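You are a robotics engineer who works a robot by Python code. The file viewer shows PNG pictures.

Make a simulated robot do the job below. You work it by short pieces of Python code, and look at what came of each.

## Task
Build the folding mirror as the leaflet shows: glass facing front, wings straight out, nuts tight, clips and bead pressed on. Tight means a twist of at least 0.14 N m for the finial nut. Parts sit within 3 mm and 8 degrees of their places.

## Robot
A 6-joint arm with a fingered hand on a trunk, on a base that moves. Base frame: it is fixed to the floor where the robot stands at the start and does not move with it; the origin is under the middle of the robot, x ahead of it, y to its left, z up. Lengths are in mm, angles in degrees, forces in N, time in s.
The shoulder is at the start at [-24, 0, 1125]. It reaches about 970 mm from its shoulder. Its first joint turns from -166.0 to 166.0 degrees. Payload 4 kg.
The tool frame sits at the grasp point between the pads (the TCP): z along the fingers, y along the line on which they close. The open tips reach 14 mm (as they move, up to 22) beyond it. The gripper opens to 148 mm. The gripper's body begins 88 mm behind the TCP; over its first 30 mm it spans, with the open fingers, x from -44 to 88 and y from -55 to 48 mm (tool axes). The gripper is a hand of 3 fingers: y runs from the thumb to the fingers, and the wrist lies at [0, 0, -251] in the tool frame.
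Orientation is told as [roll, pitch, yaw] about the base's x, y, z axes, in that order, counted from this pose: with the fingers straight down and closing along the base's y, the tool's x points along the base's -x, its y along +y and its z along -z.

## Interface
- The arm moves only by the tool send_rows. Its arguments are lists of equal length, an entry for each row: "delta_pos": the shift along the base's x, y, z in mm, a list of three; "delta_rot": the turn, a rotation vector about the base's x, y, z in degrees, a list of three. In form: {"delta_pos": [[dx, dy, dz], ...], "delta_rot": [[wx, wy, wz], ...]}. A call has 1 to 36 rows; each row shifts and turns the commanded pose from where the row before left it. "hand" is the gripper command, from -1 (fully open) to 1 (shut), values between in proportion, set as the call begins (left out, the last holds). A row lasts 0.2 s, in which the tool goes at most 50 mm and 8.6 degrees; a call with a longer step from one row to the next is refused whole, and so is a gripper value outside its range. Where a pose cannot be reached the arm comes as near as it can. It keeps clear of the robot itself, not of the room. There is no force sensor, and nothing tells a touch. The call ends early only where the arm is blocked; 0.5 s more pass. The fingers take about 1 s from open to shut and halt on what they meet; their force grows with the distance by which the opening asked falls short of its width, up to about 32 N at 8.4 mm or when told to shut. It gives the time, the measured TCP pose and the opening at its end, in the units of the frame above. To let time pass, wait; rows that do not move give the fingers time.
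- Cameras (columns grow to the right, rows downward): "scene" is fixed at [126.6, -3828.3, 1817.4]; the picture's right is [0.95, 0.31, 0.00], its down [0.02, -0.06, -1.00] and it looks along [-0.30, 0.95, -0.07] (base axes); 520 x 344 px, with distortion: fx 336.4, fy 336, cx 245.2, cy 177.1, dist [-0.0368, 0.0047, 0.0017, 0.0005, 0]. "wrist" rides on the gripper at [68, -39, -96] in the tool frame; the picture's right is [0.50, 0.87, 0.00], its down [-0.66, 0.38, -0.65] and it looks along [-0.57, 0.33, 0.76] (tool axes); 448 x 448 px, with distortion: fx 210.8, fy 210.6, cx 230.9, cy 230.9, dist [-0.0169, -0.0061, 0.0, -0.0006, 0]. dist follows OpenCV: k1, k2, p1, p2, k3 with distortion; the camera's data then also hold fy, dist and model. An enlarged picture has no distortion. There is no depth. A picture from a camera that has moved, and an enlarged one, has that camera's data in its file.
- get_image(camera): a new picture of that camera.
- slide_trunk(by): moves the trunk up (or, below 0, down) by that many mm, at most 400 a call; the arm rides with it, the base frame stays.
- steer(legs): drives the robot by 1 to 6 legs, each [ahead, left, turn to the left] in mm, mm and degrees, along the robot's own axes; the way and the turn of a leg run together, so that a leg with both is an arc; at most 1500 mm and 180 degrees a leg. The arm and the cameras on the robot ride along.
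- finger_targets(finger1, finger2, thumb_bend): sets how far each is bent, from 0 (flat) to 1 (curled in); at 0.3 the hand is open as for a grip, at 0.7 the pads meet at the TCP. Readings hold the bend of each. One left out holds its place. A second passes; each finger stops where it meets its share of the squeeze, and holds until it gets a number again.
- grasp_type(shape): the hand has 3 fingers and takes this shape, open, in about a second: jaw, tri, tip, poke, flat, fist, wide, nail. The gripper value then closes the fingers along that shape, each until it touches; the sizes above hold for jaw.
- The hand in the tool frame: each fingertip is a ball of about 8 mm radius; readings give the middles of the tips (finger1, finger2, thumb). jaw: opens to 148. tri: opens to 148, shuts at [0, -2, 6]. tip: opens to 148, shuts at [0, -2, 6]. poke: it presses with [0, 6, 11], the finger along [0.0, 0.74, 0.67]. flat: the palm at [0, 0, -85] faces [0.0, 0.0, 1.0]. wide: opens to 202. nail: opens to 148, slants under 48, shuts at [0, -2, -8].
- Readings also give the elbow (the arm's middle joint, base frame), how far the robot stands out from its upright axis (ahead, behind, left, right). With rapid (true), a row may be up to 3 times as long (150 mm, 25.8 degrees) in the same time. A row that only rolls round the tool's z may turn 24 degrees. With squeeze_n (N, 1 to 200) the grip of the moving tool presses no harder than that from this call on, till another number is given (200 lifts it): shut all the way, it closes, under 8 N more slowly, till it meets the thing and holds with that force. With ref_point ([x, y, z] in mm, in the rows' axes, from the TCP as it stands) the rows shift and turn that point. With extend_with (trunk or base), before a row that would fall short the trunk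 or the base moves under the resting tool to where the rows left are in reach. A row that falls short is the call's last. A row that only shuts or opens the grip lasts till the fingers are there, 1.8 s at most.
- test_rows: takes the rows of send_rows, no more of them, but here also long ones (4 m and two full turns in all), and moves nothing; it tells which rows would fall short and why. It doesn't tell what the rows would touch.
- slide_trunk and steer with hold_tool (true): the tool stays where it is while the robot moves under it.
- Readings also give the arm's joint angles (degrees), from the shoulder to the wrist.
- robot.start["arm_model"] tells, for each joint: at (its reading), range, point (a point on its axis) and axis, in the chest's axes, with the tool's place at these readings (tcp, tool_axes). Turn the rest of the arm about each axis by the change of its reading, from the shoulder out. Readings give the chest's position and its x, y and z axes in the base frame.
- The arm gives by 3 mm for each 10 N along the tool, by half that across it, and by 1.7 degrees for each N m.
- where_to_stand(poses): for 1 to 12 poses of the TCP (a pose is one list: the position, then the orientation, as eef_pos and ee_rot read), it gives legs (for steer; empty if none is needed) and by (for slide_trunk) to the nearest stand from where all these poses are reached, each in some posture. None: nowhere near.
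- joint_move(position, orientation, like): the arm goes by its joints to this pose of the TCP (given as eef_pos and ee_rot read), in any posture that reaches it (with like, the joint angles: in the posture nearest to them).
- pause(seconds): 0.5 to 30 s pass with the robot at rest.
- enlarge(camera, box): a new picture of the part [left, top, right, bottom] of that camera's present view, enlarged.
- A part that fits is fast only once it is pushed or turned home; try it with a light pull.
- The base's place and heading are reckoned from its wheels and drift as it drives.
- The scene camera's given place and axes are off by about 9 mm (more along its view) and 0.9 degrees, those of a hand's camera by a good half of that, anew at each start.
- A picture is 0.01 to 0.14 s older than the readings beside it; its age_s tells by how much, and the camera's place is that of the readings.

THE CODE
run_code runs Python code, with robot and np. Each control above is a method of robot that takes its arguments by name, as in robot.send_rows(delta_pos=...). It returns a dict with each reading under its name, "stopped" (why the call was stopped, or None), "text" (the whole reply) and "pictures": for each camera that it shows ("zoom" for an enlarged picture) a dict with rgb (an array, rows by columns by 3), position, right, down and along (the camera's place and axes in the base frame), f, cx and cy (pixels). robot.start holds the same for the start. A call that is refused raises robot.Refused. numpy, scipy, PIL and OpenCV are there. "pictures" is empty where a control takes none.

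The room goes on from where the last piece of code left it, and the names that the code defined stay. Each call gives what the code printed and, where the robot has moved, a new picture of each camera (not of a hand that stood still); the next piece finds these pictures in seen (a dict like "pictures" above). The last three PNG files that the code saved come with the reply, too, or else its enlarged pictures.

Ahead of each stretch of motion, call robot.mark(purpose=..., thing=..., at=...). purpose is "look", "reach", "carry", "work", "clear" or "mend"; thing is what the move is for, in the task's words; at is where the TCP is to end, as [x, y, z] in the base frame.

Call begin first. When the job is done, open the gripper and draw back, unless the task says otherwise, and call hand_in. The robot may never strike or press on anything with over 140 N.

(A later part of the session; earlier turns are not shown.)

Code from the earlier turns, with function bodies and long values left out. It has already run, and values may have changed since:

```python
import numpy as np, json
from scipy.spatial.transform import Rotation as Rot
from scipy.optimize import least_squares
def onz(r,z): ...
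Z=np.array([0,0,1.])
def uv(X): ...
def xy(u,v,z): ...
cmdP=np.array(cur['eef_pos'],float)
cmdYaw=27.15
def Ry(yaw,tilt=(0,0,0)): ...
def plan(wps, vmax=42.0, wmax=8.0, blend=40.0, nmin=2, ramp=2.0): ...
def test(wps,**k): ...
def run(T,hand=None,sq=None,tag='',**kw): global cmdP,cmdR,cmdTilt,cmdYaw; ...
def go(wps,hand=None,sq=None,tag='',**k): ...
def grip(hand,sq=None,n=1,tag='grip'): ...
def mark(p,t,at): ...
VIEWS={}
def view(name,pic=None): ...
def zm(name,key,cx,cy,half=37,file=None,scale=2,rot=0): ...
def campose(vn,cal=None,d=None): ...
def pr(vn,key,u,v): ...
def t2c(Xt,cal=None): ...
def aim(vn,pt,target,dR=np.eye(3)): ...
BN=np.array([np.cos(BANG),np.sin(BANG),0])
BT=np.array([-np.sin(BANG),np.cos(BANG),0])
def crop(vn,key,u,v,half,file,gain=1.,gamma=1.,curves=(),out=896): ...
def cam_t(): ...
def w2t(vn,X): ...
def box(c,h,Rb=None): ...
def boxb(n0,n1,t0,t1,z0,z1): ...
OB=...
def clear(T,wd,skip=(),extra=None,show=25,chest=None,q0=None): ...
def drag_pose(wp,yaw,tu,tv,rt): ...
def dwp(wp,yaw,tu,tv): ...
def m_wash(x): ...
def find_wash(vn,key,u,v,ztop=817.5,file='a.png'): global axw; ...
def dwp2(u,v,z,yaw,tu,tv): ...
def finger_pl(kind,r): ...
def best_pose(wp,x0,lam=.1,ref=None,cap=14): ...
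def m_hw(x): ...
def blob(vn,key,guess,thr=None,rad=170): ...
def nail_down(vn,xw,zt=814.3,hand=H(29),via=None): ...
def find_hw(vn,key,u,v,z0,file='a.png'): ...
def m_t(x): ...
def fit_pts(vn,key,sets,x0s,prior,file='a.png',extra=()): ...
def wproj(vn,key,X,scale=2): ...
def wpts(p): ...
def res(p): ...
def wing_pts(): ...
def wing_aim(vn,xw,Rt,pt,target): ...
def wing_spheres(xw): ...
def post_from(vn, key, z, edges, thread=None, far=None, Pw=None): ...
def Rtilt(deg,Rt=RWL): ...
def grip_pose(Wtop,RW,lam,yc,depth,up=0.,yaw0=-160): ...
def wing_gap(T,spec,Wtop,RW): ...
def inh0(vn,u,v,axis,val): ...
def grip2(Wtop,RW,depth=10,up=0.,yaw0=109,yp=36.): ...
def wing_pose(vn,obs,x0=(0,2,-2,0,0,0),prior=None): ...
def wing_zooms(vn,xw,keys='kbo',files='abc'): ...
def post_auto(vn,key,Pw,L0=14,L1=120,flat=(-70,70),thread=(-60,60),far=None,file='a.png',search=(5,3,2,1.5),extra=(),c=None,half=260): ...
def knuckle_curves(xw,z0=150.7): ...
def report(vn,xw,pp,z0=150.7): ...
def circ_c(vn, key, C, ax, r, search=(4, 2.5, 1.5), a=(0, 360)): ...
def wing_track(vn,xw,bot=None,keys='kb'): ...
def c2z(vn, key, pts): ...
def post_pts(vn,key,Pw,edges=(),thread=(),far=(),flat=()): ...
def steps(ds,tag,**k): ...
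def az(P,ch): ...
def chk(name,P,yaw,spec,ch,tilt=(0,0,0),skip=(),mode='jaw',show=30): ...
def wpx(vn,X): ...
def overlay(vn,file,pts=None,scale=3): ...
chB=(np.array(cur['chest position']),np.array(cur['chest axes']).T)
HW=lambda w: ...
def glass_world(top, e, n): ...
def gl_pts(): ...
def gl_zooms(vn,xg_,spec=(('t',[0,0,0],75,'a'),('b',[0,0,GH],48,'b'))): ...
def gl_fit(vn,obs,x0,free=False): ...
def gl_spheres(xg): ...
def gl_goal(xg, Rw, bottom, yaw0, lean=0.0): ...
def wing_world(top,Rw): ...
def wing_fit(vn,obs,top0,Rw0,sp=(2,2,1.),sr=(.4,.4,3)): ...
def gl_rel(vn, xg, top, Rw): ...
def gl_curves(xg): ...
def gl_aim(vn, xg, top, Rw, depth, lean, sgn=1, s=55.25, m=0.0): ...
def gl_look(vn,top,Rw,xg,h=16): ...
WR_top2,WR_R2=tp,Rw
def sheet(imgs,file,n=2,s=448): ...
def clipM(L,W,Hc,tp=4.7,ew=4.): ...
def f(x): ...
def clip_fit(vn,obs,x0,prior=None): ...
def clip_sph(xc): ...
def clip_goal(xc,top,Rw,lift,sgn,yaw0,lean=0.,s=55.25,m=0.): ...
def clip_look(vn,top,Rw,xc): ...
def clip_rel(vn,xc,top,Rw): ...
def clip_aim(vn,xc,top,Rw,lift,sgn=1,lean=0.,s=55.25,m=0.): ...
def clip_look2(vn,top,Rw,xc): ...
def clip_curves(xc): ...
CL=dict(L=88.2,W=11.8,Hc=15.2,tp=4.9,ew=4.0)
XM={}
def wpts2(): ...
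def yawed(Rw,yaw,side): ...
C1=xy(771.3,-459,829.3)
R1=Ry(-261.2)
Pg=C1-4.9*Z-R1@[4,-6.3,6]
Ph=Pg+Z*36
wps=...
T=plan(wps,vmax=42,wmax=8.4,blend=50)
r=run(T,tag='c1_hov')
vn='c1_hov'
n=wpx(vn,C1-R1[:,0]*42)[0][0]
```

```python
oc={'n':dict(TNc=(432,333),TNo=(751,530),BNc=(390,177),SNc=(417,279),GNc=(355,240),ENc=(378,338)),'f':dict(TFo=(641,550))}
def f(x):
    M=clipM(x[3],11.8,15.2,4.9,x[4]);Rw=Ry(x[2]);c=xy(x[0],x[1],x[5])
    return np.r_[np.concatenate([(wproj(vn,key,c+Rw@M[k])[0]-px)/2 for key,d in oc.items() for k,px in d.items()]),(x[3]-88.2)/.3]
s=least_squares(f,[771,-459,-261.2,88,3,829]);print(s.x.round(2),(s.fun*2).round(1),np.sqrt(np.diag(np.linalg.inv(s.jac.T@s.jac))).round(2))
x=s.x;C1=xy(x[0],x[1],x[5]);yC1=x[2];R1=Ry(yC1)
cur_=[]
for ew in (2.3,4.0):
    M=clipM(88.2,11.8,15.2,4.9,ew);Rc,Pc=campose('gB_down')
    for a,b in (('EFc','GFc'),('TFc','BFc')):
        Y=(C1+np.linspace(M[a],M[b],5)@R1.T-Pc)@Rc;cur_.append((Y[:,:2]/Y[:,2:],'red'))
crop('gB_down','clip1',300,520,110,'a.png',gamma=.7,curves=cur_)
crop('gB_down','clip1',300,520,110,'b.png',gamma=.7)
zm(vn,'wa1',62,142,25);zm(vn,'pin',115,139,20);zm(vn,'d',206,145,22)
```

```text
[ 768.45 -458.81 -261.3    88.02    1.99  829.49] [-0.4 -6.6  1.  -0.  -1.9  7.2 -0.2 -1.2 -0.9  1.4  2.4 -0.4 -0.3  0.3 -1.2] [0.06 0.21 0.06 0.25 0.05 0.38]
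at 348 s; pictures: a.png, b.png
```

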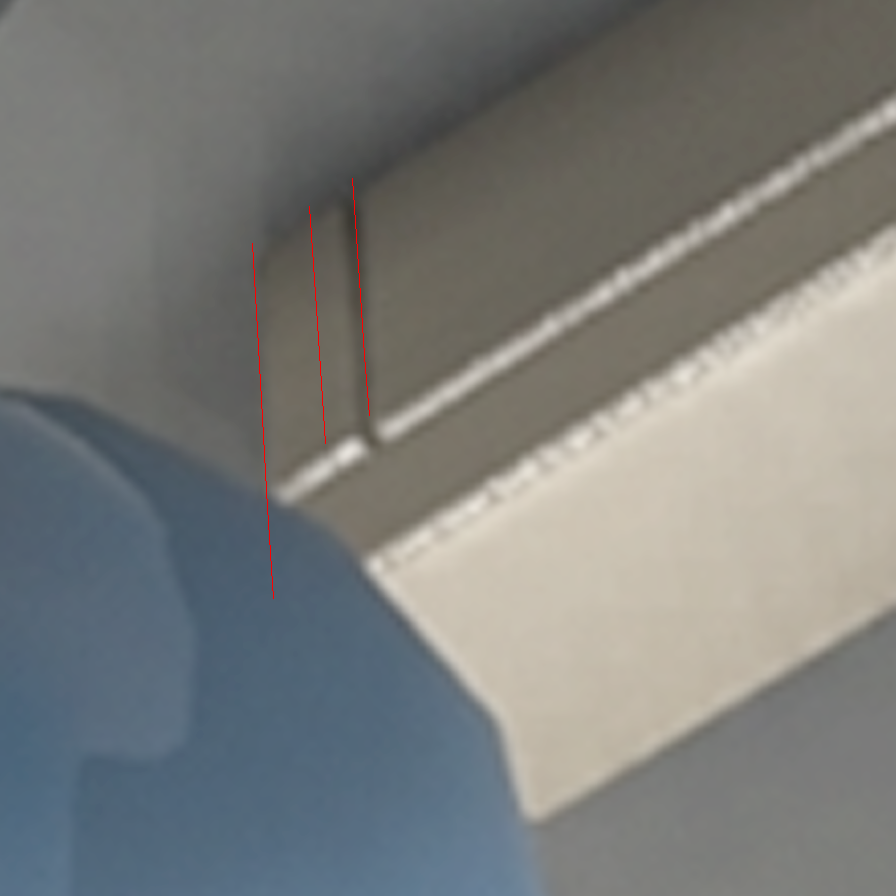

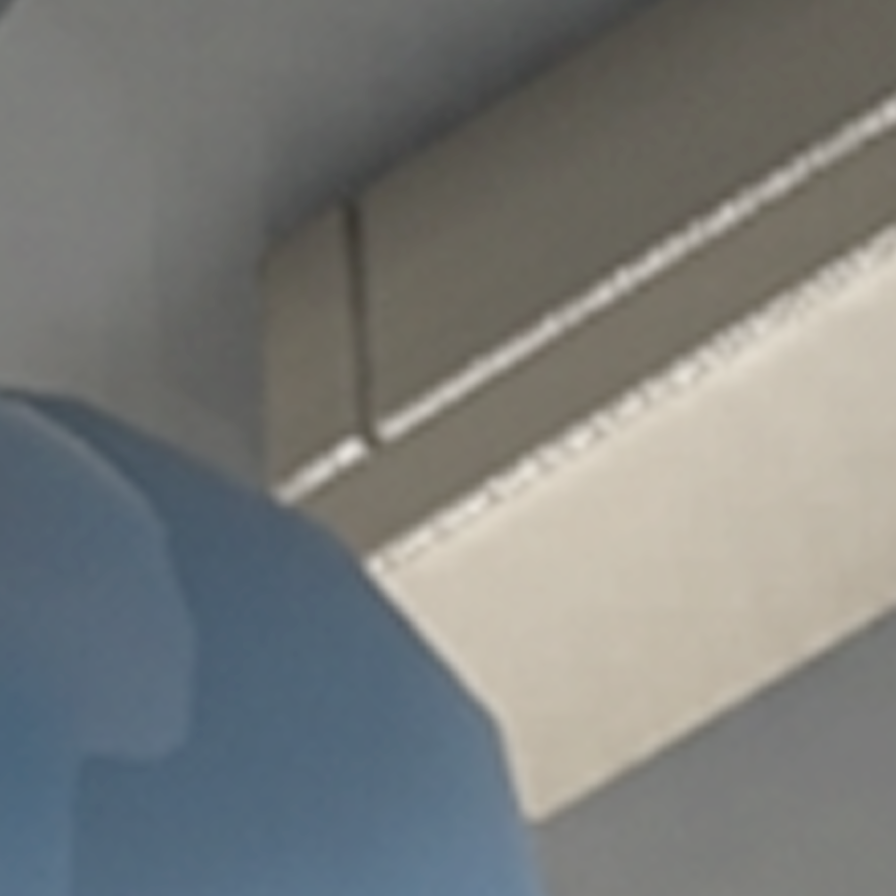

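```python
print(uv(onz(pr(vn,'c',310,213),843)),uv(onz(pr(vn,'c',310,213),846)),uv(onz(pr(vn,'c',343,90),814)))
OB['clip1']=box(C1-Z*7.6,[44.1,5.9,7.6],np.array([R1[:,0],R1[:,1],Z]).T)
w=aim(vn,np.array([3,-5.,0.3]),C1,Rot.from_rotvec([0,0,np.radians(-.2)]).as_matrix());print(uv(w[0]),w[1:])
T=plan([(w[0]+Z*16,w[1],w[2]),w],vmax=12,blend=8);clear(T,38,show=25)
mark('reach','clip',w[0])
r=run(T,hand=HW(38),tag='c1_down')
vn='c1_down';view(vn)['sp']=(1.5,.2);print(w2t(vn,C1));zm(vn,'c',240,205,85,'a.png')
```

```text
[ 787.23 -491.22  843.  ] [ 787.12 -492.37  846.  ] [ 786.7  -492.62  814.  ]
[ 766.56 -454.55  833.38] (np.float64(-261.4), array([0., 0., 0.]))
clearance {'clip1': (1.7, 5.0, 'finger'), 'dowel2': (13.6, 4.5, 'finger'), 'bar': (24.7, 5.0, 'finger')} rows 5 | q min [ 42.  40.   0.  95.   8.  36. 151.] max [ 42.  44.   0.  95.   9.  39. 151.]
c1_down t 349.7 pos [889.3, -58.0, 830.2] uv [ 766.04 -455.41  830.2 ] rot [0.2, 0.0, 99.0] w 38.7 j [42.0, 43.8, 0.0, 94.8, 8.6, 36.1, 150.3] stop None
   err(meas-cmd) uv [-0.52 -0.86 -3.18] rot [-0.03  0.2   0.4 ] chest [336.9, 59.3, 1130.1]
[ 2.27 -3.62  1.14]
at 350 s; pictures: scene, wrist, a.png
```

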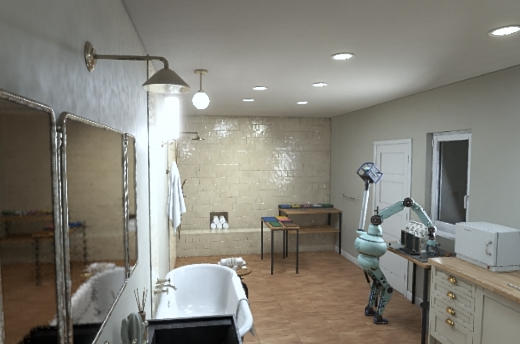

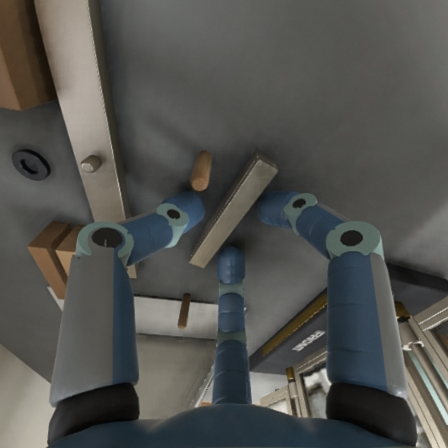

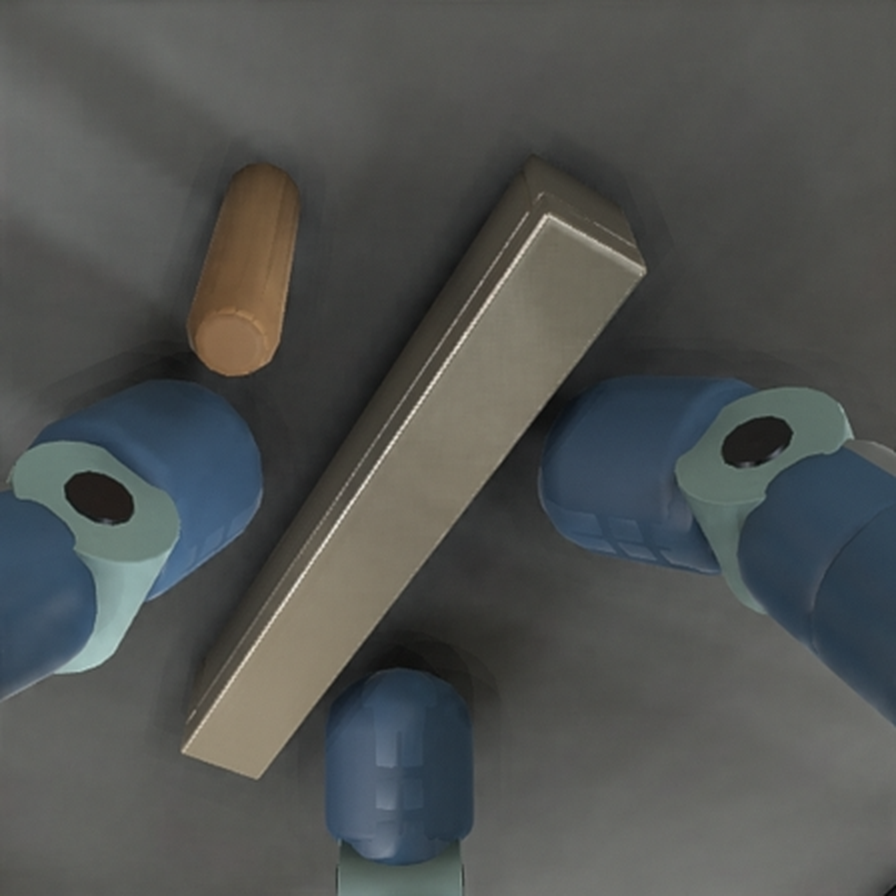

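```python
d=R1[:,1]*1.3-Z*.7
r=steps([d,d,d,d],'c1_grip',hand=1,sq=7);print(r['fingertips'],r['bend'])
r=grip(1,sq=20,n=2,tag='c1_sq');print(r['fingertips'],r['bend'])
vn='c1_sq';view(vn)['sp']=(1.5,.2);zm(vn,'c',240,205,85,'a.png')
```

```text
c1_grip t 350.9 pos [887.9, -58.6, 830.3] uv [ 764.52 -455.31  830.3 ] rot [0.1, 0.0, 98.5] w 15.5 j [41.9, 43.7, 0.0, 95.2, 8.6, 35.8, 150.8] stop None
   err(meas-cmd) uv [-0.8  -1.17 -2.38] rot [-0.01  0.1  -0.1 ] chest [336.9, 59.2, 1130.1]
[[14.0, 8.0, 7.8], [-15.0, 10.1, 6.1], [-0.7, -17.1, 7.0]] [0.65, 0.64, 0.66]
c1_sq t 351.6 pos [888.0, -58.6, 830.0] uv [ 764.61 -455.36  830.  ] rot [0.1, 0.0, 98.5] w 14.4 j [41.9, 43.7, 0.0, 95.2, 8.6, 35.8, 150.8] stop None
   err(meas-cmd) uv [-0.71 -1.21 -2.68] rot [-0.01  0.1  -0.1 ] chest [337.0, 59.3, 1130.1]
[[4.6, 8.7, 2.8], [-6.2, 8.1, 3.1], [-0.5, -15.7, 6.8]] [0.71, 0.71, 0.66]
at 352 s; pictures: scene, wrist, a.png
```

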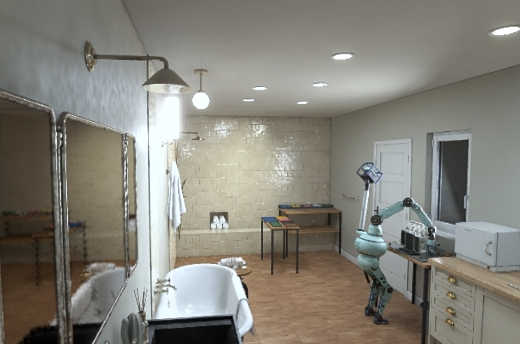

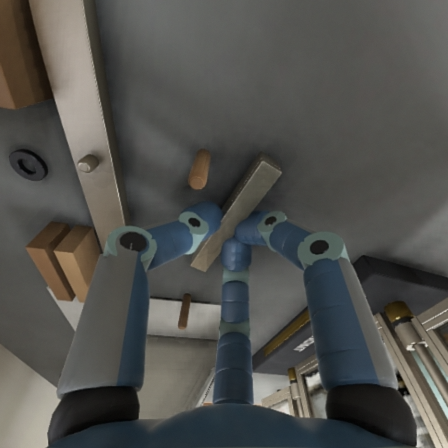

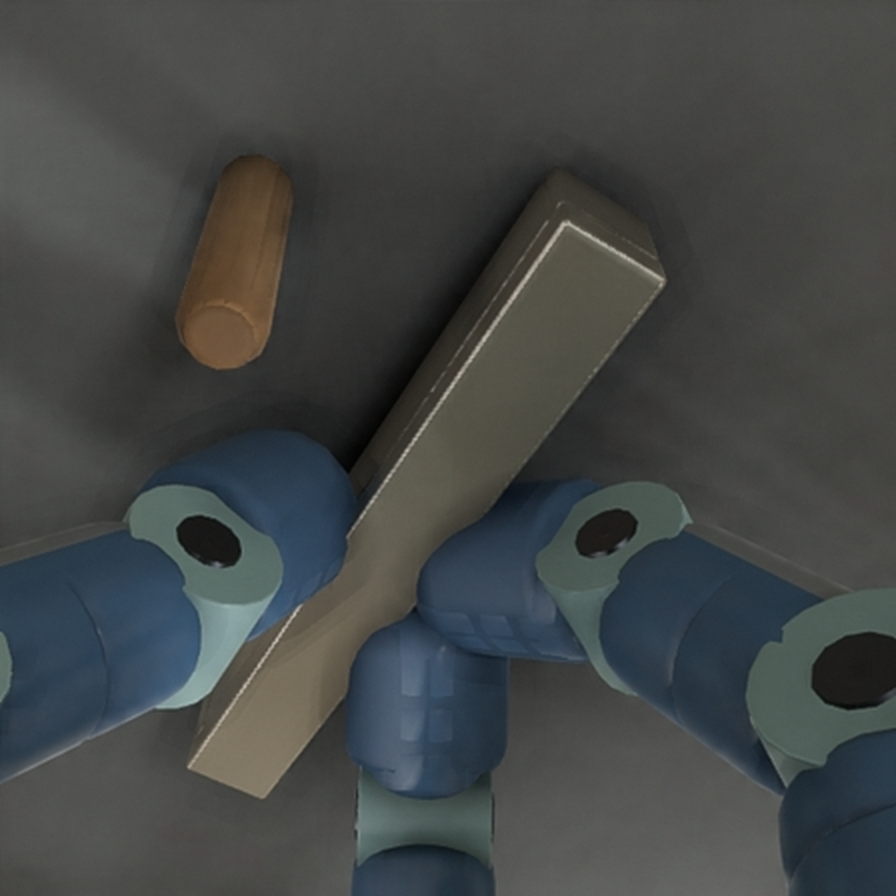

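```python
CL['ew']=2.0;CL['L']=88.0
oc={'c':dict(TNc=(567,219),TNo=(668,280),TFc=(186,768),TFo=(265,799),BNc=(557,165),SNc=(563,201))}
xC=clip_fit(vn,oc,[2,-4,1,0,0,0])
```

```text
clip [ 2.96 -3.48 -1.18 -3.62 -0.65  0.46] sd [0.25 0.25 0.66 0.92 0.59 0.22] res [-0.  -0.9  0.8  2.   0.7 -0.4 -0.5  0.2 -1.3  0.7  0.1 -1.1] bottom mid [ 2.79 -2.52 13.99]
at 352 s; pictures: none, as the robot has not moved
```

```python
OB.pop('clip1',None)
mark('carry','clip',WR_top2-BT*57+Z*16)
r=go([(cmdP+Z*45,None)],vmax=20,tag='c1_lift');print(r['fingertips'])
vn='c1_lift';view(vn)['sp']=(1.5,.2);zm(vn,'c',240,205,85,'a.png')
```

```text
c1_lift t 352.9 pos [887.8, -57.2, 876.1] uv [ 765.07 -454.02  876.1 ] rot [0.0, 0.0, 98.5] w 14.3 j [42.3, 38.7, 0.0, 95.7, 7.9, 40.3, 151.4] stop None
   err(meas-cmd) uv [-0.26  0.12 -1.58] rot [ 0.   0.  -0.1] chest [336.9, 59.3, 1130.1]
[[4.6, 8.7, 2.8], [-6.2, 8.1, 3.1], [-0.5, -15.7, 6.8]]
at 353 s; pictures: scene, wrist, a.png
```

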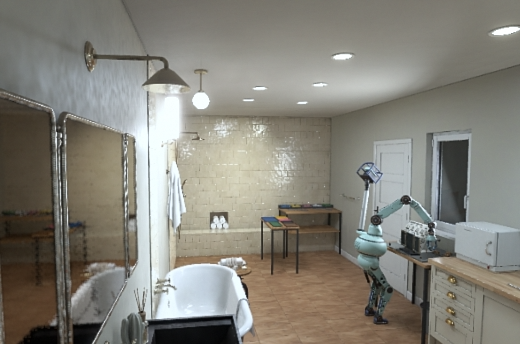

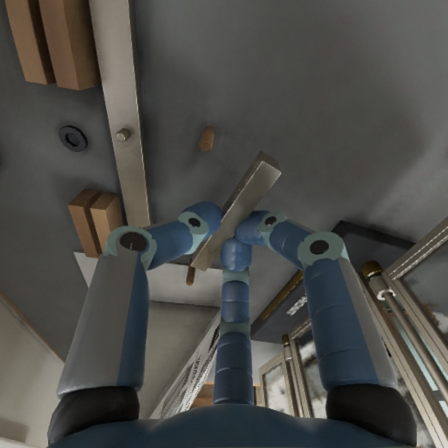

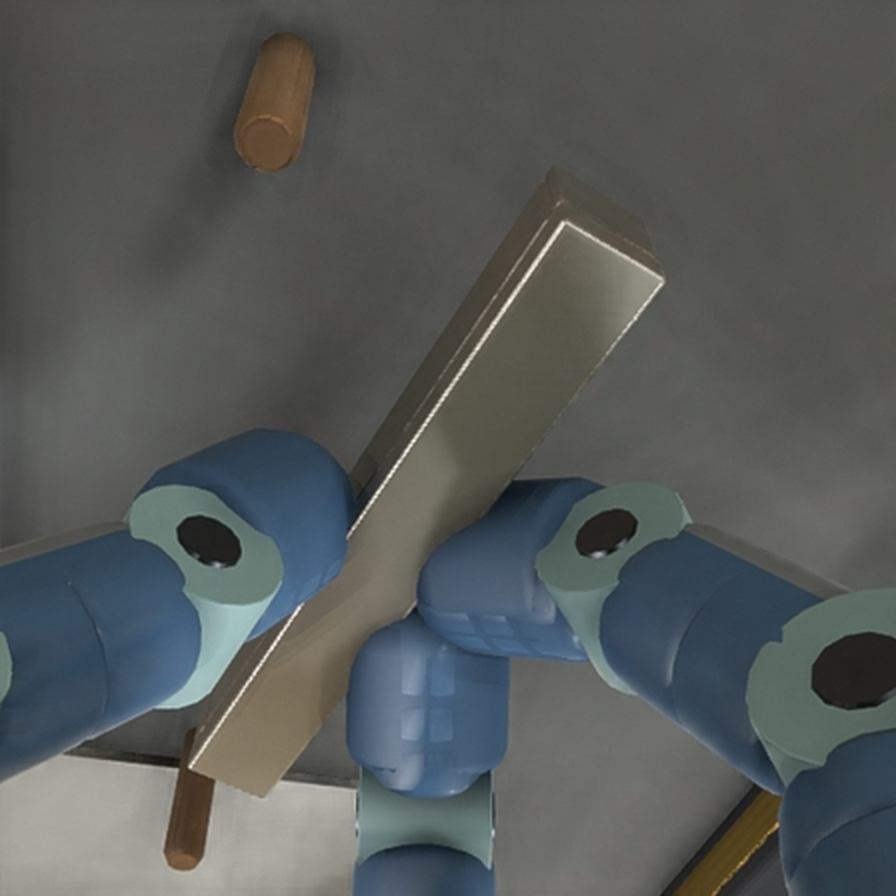

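```python
zm(vn,'n',270,165,20,'a.png');zm(vn,'f',199,262,16,'b.png')
zm(vn,'wa1',73,137,22);zm(vn,'pin',122,134,16)
```

```text
at 353 s; pictures: a.png, b.png
```

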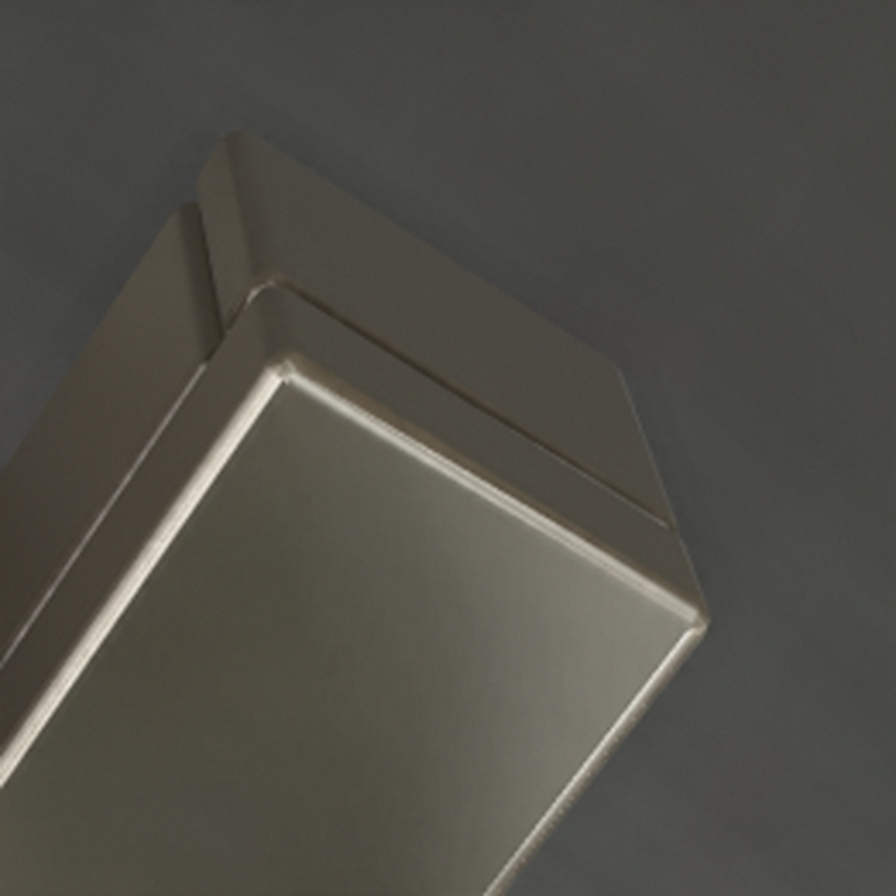

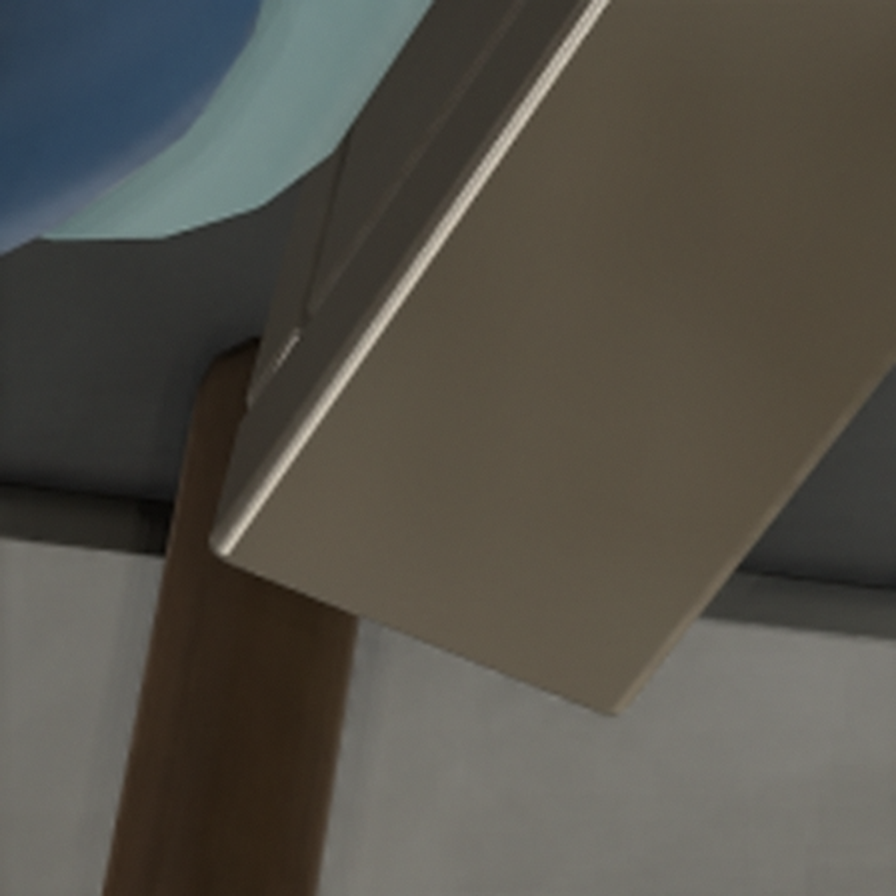

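```python
oc={'n':dict(TNc=(284,360),TNo=(716,624),BNc=(234,122),BNo=(622,366),SNc=(268,276),GNc=(192,198),ENc=(217,352)),'f':dict(TFc=(205,552),TFo=(622,722),SFc=(243,412))}
xC=clip_fit(vn,oc,xC)
RsR=WR_R2
w=clip_goal(xC,WR_top2,RsR,9.6+16,-1,-71,s=57.2);print(uv(w[0]),w[1:])
wps=[(xy(745,-470,985),-215,np.zeros(3)),(xy(660,-470,1085),-110,w[2]*.6),(w[0]+Z*32-BT*8+BN*10,w[1]-3,w[2]),w]
T=plan(wps,vmax=42,wmax=8.4,blend=50);clear(T,15,extra=clip_sph(xC),show=40)
```

```text
clip [ 3.08 -3.58 -1.5  -2.96 -0.3   0.25] sd [0.07 0.06 0.17 0.22 0.15 0.05] res [ 1.  -3.9  4.1  0.7 -0.5  2.6  3.6  6.6 -0.9 -0.3 -6.2 -1.3 -1.5 -0.3  3.2  0.6 -1.6 -7.2 -0.2  0.6] bottom mid [ 3.   -2.8  13.68]
[ 602.36 -461.71 1040.32] (np.float64(-69.21200738675022), array([-0.55,  3.07,  0.  ]))
clearance {'postR': (8.7, 26.0, 'held'), 'gR': (13.9, 26.0, 'held'), 'wR_out': (22.9, 26.0, 'held'), 'wR_in': (23.2, 26.0, 'held'), 'dowel2': (28.1, 0.0, 'held'), 'frame': (32.7, 26.0, 'held'), 'glass': (32.7, 26.0, 'held')} rows 26 | q min [ 42.  13.   0.  95.   5.  41. -54.] max [ 58.  39.   0. 110.   8.  62. 151.]
at 353 s; pictures: none, as the robot has not moved
```

```python
r=run(T,tag='c1_wing');print(r['fingertips'])
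def clip_look3(vn,top,Rw,xc):
    view(vn)['sp']=(1.5,.2);WW={k:top+Rw@p for k,p in wpts2().items()};Rr=Rot.from_rotvec(np.radians(xc[3:]))
    px=lambda X:t2c(xc[:3]+Rr.apply(X))[0]*VIEWS[vn]['pic']['f']+[230.9,230.9]
    n=(px([44,0,4])+wpx(vn,WW['top'])[0][0])/2;zm(vn,'n',n[0]+3,n[1],36,'a.png')
    n=px([-44,-3,4]);zm(vn,'f',n[0],n[1]-3,26,'b.png')
    zm(vn,'all',232,195,100,'c.png')
clip_look3('c1_wing',WR_top2,WR_R2,xC)
```

```text
c1_wing t 358.6 pos [745.4, -138.3, 1037.1] uv [ 601.37 -461.63 1037.1 ] rot [-3.3, 0.4, -69.1] w 14.3 j [58.3, 13.8, 0.0, 110.0, 5.2, 54.7, -54.2] stop None
   err(meas-cmd) uv [-0.99  0.08 -3.22] rot [-0.25  0.15  0.13] chest [337.0, 59.3, 1130.1]
[[4.6, 8.7, 2.8], [-6.2, 8.1, 3.1], [-0.5, -15.7, 6.8]]
at 359 s; pictures: scene, wrist, a.png, b.png, c.png
```

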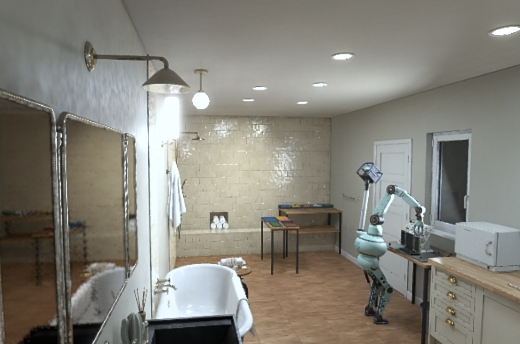

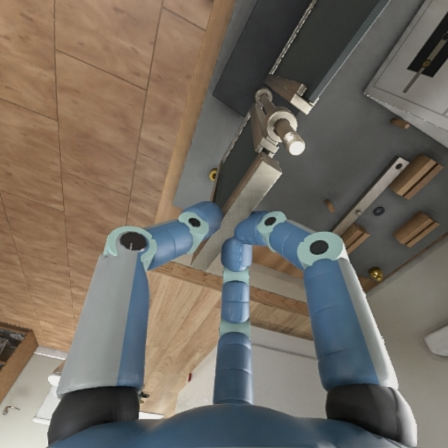

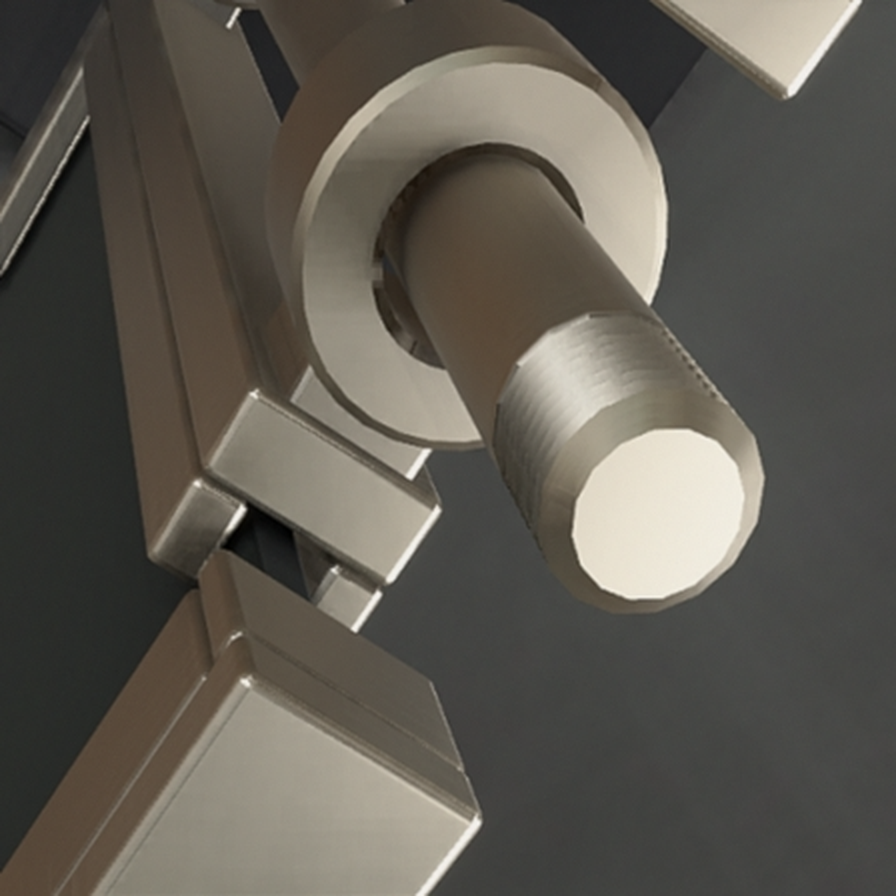

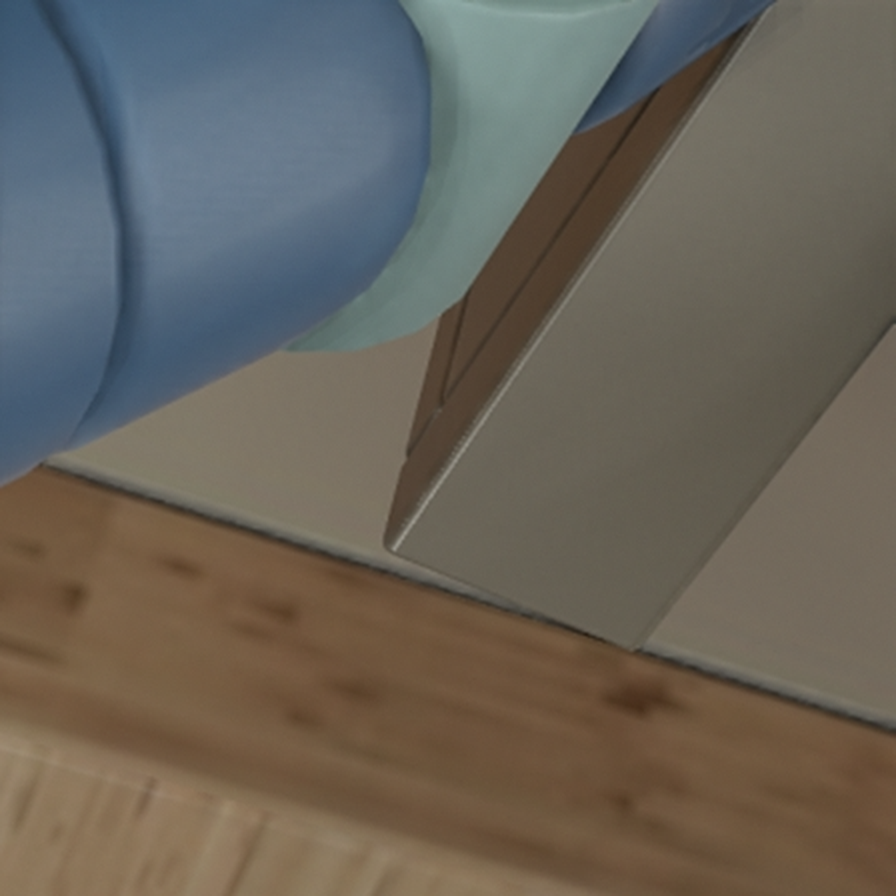

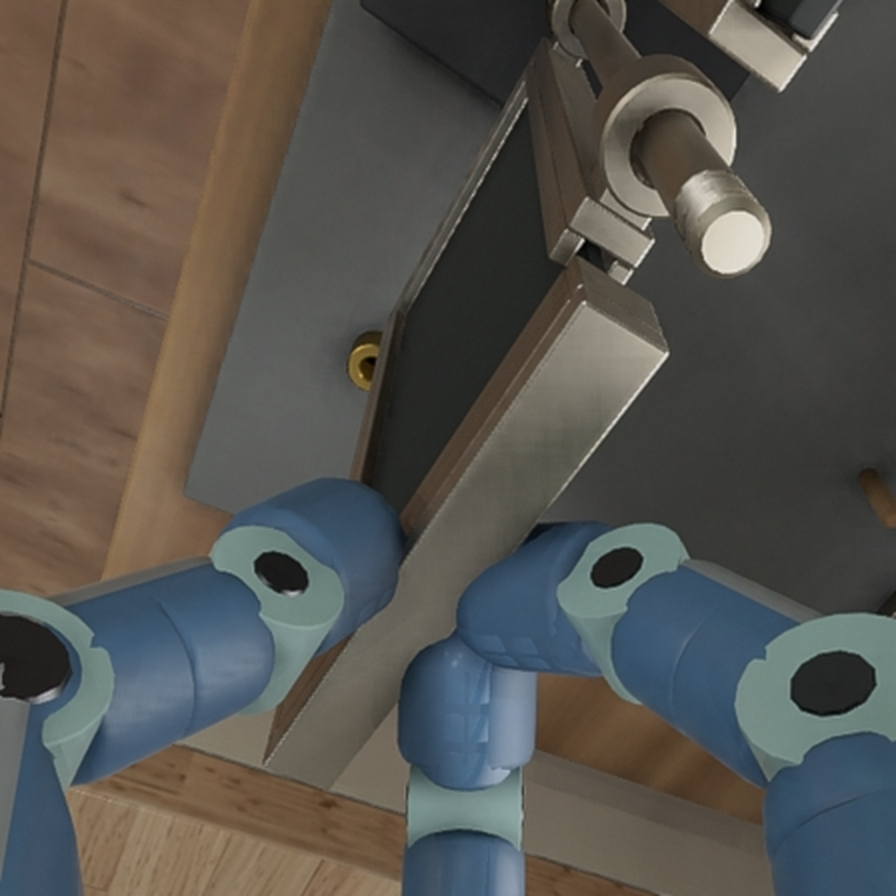

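```python
vn='c1_wing'
zm(vn,'lo',221,166,14,'a.png');zm(vn,'li',250,113,14,'b.png');zm(vn,'ol',212,195,14,'c.png')
```

```text
at 359 s; pictures: a.png, b.png, c.png
```

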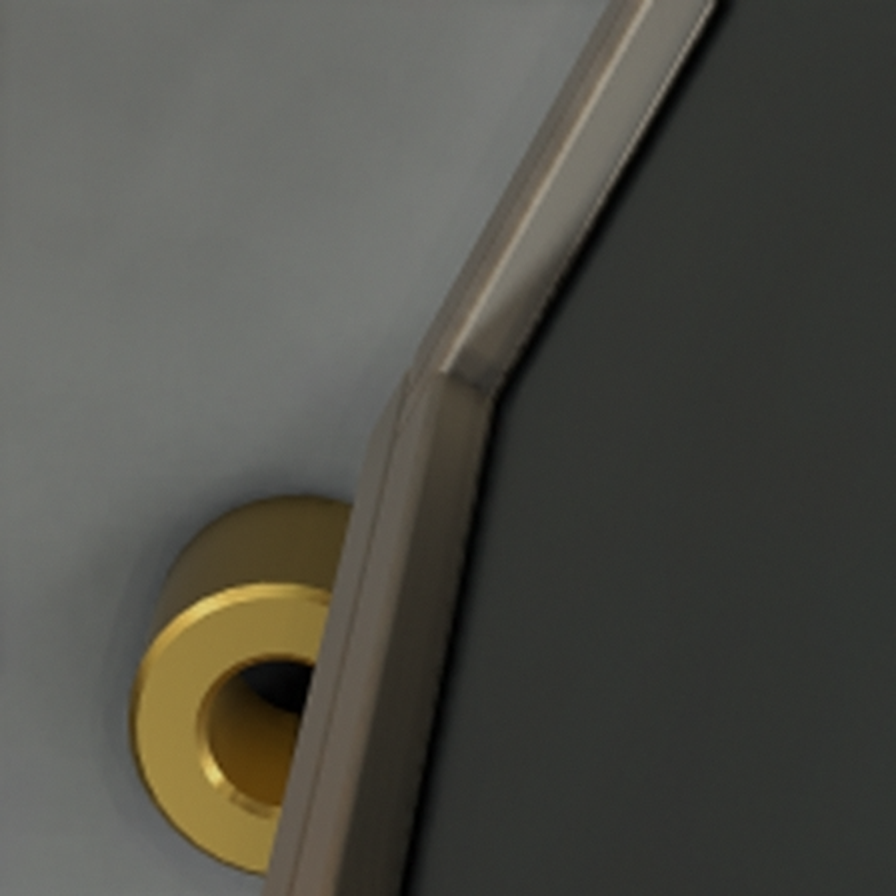

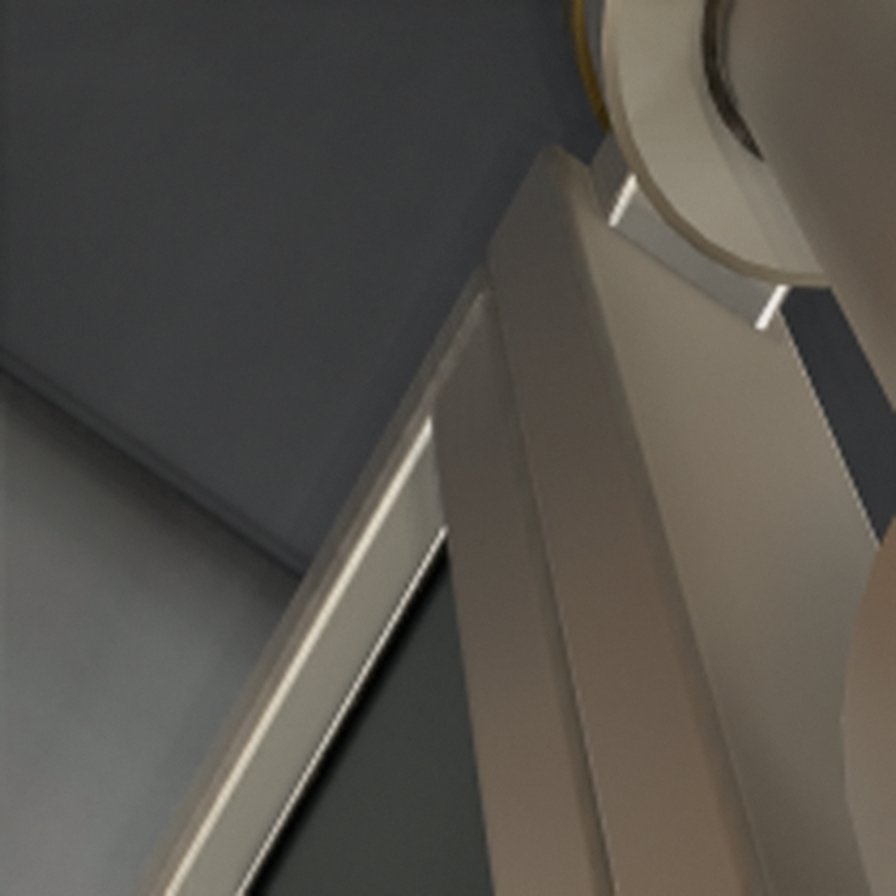

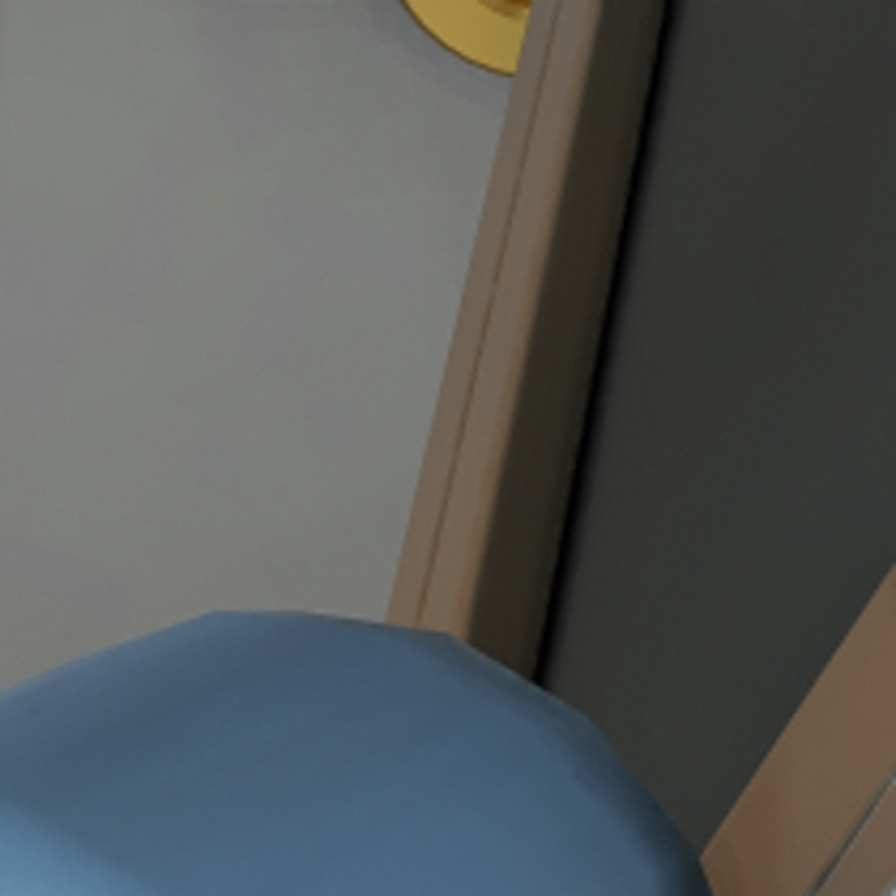

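```python
XM['web0P']=np.array([5.9,-10.4,150.7])
obsW={'n':dict(webP=(252,387),webM=(445,510),w1P=(201,474),w1M=(388,590),lipP=(145,560),lipM=(358,637),post=(657,514)),'lo':dict(oP=(434,372)),'li':dict(iP=(430,415),web0P=(552,140))}
tp,Rw=wing_fit(vn,obsW,WR_top2,WR_R2,sp=(2,2,.7),sr=(.3,.3,1.5))
oc={'n':dict(TNc=(245,676),TNo=(485,823),BNc=(220,542),BNo=(433,680),SNc=(237,629),GNc=(197,587),ENc=(211,672)),'f':dict(TFc=(382,547),TFo=(637,653),SFc=(405,460))}
xC2=clip_fit(vn,oc,xC)
o=clip_rel(vn,xC2,tp,Rw)
print('wing yaw',np.degrees(np.arctan2(Rw[1,1],Rw[0,1]))-90)
```

```text
wing shift (n,t,z) [ 1.47 -0.54  1.54] rot [ 0.17 -0.14  0.31] sd [0.21 0.1  0.59 0.05 0.07 0.14] res [  4.  -2.   1.  -1.   1.  -5.   2.  -1.   3.  -6. -25.  32.  -8.  11.   0.  -0.   1.   3.  -4.  -1.]
clip [ 3.12 -3.68 -1.74 -3.41 -0.16  0.32] sd [0.11 0.1  0.27 0.33 0.23 0.08] res [ 0.7 -2.4  1.3  0.3 -0.1  4.2  3.5  4.2 -0.3  0.3 -3.5 -1.  -2.9 -0.7 -0.4  0.6  1.6 -2.3 -0.7  0.3] bottom mid [ 3.08 -2.78 13.43]
{'Bx': array([  2.16,  12.9 , -21.32]), 'B_x': array([  2.57, 100.9 , -21.43]), 'Tx': array([  2.17,  12.88, -36.52]), 'T_x': array([  2.58, 100.88, -36.63])}
wing yaw 20.837708459664256
at 359 s; pictures: none, as the robot has not moved
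```

```python
del obsW['n']['lipM']
tp,Rw=wing_fit(vn,obsW,WR_top2,WR_R2,sp=(2,2,.7),sr=(.3,.3,1.5))
o=clip_rel(vn,xC2,tp,Rw)
o2={k:dict(v) for k,v in obsW.items()};del o2['n']['post']
tp,Rw=wing_fit(vn,o2,WR_top2,WR_R2,sp=(2,2,.7),sr=(.3,.3,1.5))
o=clip_rel(vn,xC2,tp,Rw)
print('wing yaw',np.degrees(np.arctan2(Rw[1,1],Rw[0,1]))-90,tp[2])
for z in (-39.6,-40.6,-41.6):
    o_,d_=pr(vn,'n',657,514);o_=Rw.T@(o_-tp);d_=Rw.T@d_;print((o_+d_*(z-o_[2])/d_[2]).round(2))
```

```text
wing shift (n,t,z) [ 1.43 -0.57  1.7 ] rot [ 0.2  -0.15  0.29] sd [0.2  0.09 0.59 0.05 0.07 0.14] res [ 3. -1.  1.  0.  0. -4.  1.  0.  2. -5. -9. 12. -0.  0.  1.  3. -4. -1.]
{'Bx': array([  2.11,  12.86, -21.17]), 'B_x': array([  2.49, 100.86, -21.31]), 'Tx': array([  2.11,  12.84, -36.37]), 'T_x': array([  2.49, 100.84, -36.51])}
wing shift (n,t,z) [ 1.49 -0.72  1.42] rot [ 0.24 -0.12  0.31] sd [0.2  0.09 0.62 0.05 0.07 0.15] res [ 2.  1. -1.  2. -1. -2. -0.  2.  1. -4.  1. -1.  1.  3. -4. -1.]
{'Bx': array([  2.18,  12.68, -21.46]), 'B_x': array([  2.59, 100.68, -21.68]), 'Tx': array([  2.19,  12.65, -36.66]), 'T_x': array([  2.6 , 100.65, -36.88])}
wing yaw 20.840427919566935 1002.9294186103621
[ -0.39   0.52 -39.6 ]
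[ -0.02   0.65 -40.6 ]
[  0.36   0.79 -41.6 ]
at 359 s; pictures: none, as the robot has not moved
```

```python
xC=xC2;WR_top2,WR_R2=tp,Rw
w=clip_aim(vn,xC,tp,Rw,13.5,-1,lean=0,s=56.3,m=.2);print(uv(w[0]-cmdP),w[1:])
r=go([w],vmax=5,tag='c1_near')
def clip_look4(vn,top,Rw,xc):
    view(vn)['sp']=(1.5,.2);WW={k:top+Rw@p for k,p in wpts2().items()};Rr=Rot.from_rotvec(np.radians(xc[3:]))
    px=lambda X:t2c(xc[:3]+Rr.apply(X))[0]*VIEWS[vn]['pic']['f']+[230.9,230.9]
    n=px([44,0,8]);zm(vn,'n',n[0]+3,n[1]-3,24,'a.png')
    n=px([-44,-3,4]);zm(vn,'f',n[0],n[1]-3,26,'b.png')
    n=(wpx(vn,WW['iP'])[0][0]+wpx(vn,WW['oP'])[0][0])/2;zm(vn,'lo',n[0],n[1],36,'c.png')
clip_look4('c1_near',tp,Rw,xC)
```

```text
dR [0.12 0.08 0.27]
[ 2.26  0.19 -8.07] (np.float64(-68.94039763466058), array([-0.45,  3.16,  0.  ]))
c1_near t 359.7 pos [747.7, -138.0, 1031.8] uv [ 603.55 -462.41 1031.8 ] rot [-3.3, 0.9, -68.9] w 14.3 j [58.2, 14.7, 0.0, 109.9, 5.4, 54.2, -54.6] stop None
   err(meas-cmd) uv [-1.06 -0.89 -0.44] rot [0.1  0.25 0.06] chest [337.1, 59.1, 1130.1]
at 360 s; pictures: scene, wrist, a.png, b.png, c.png
```

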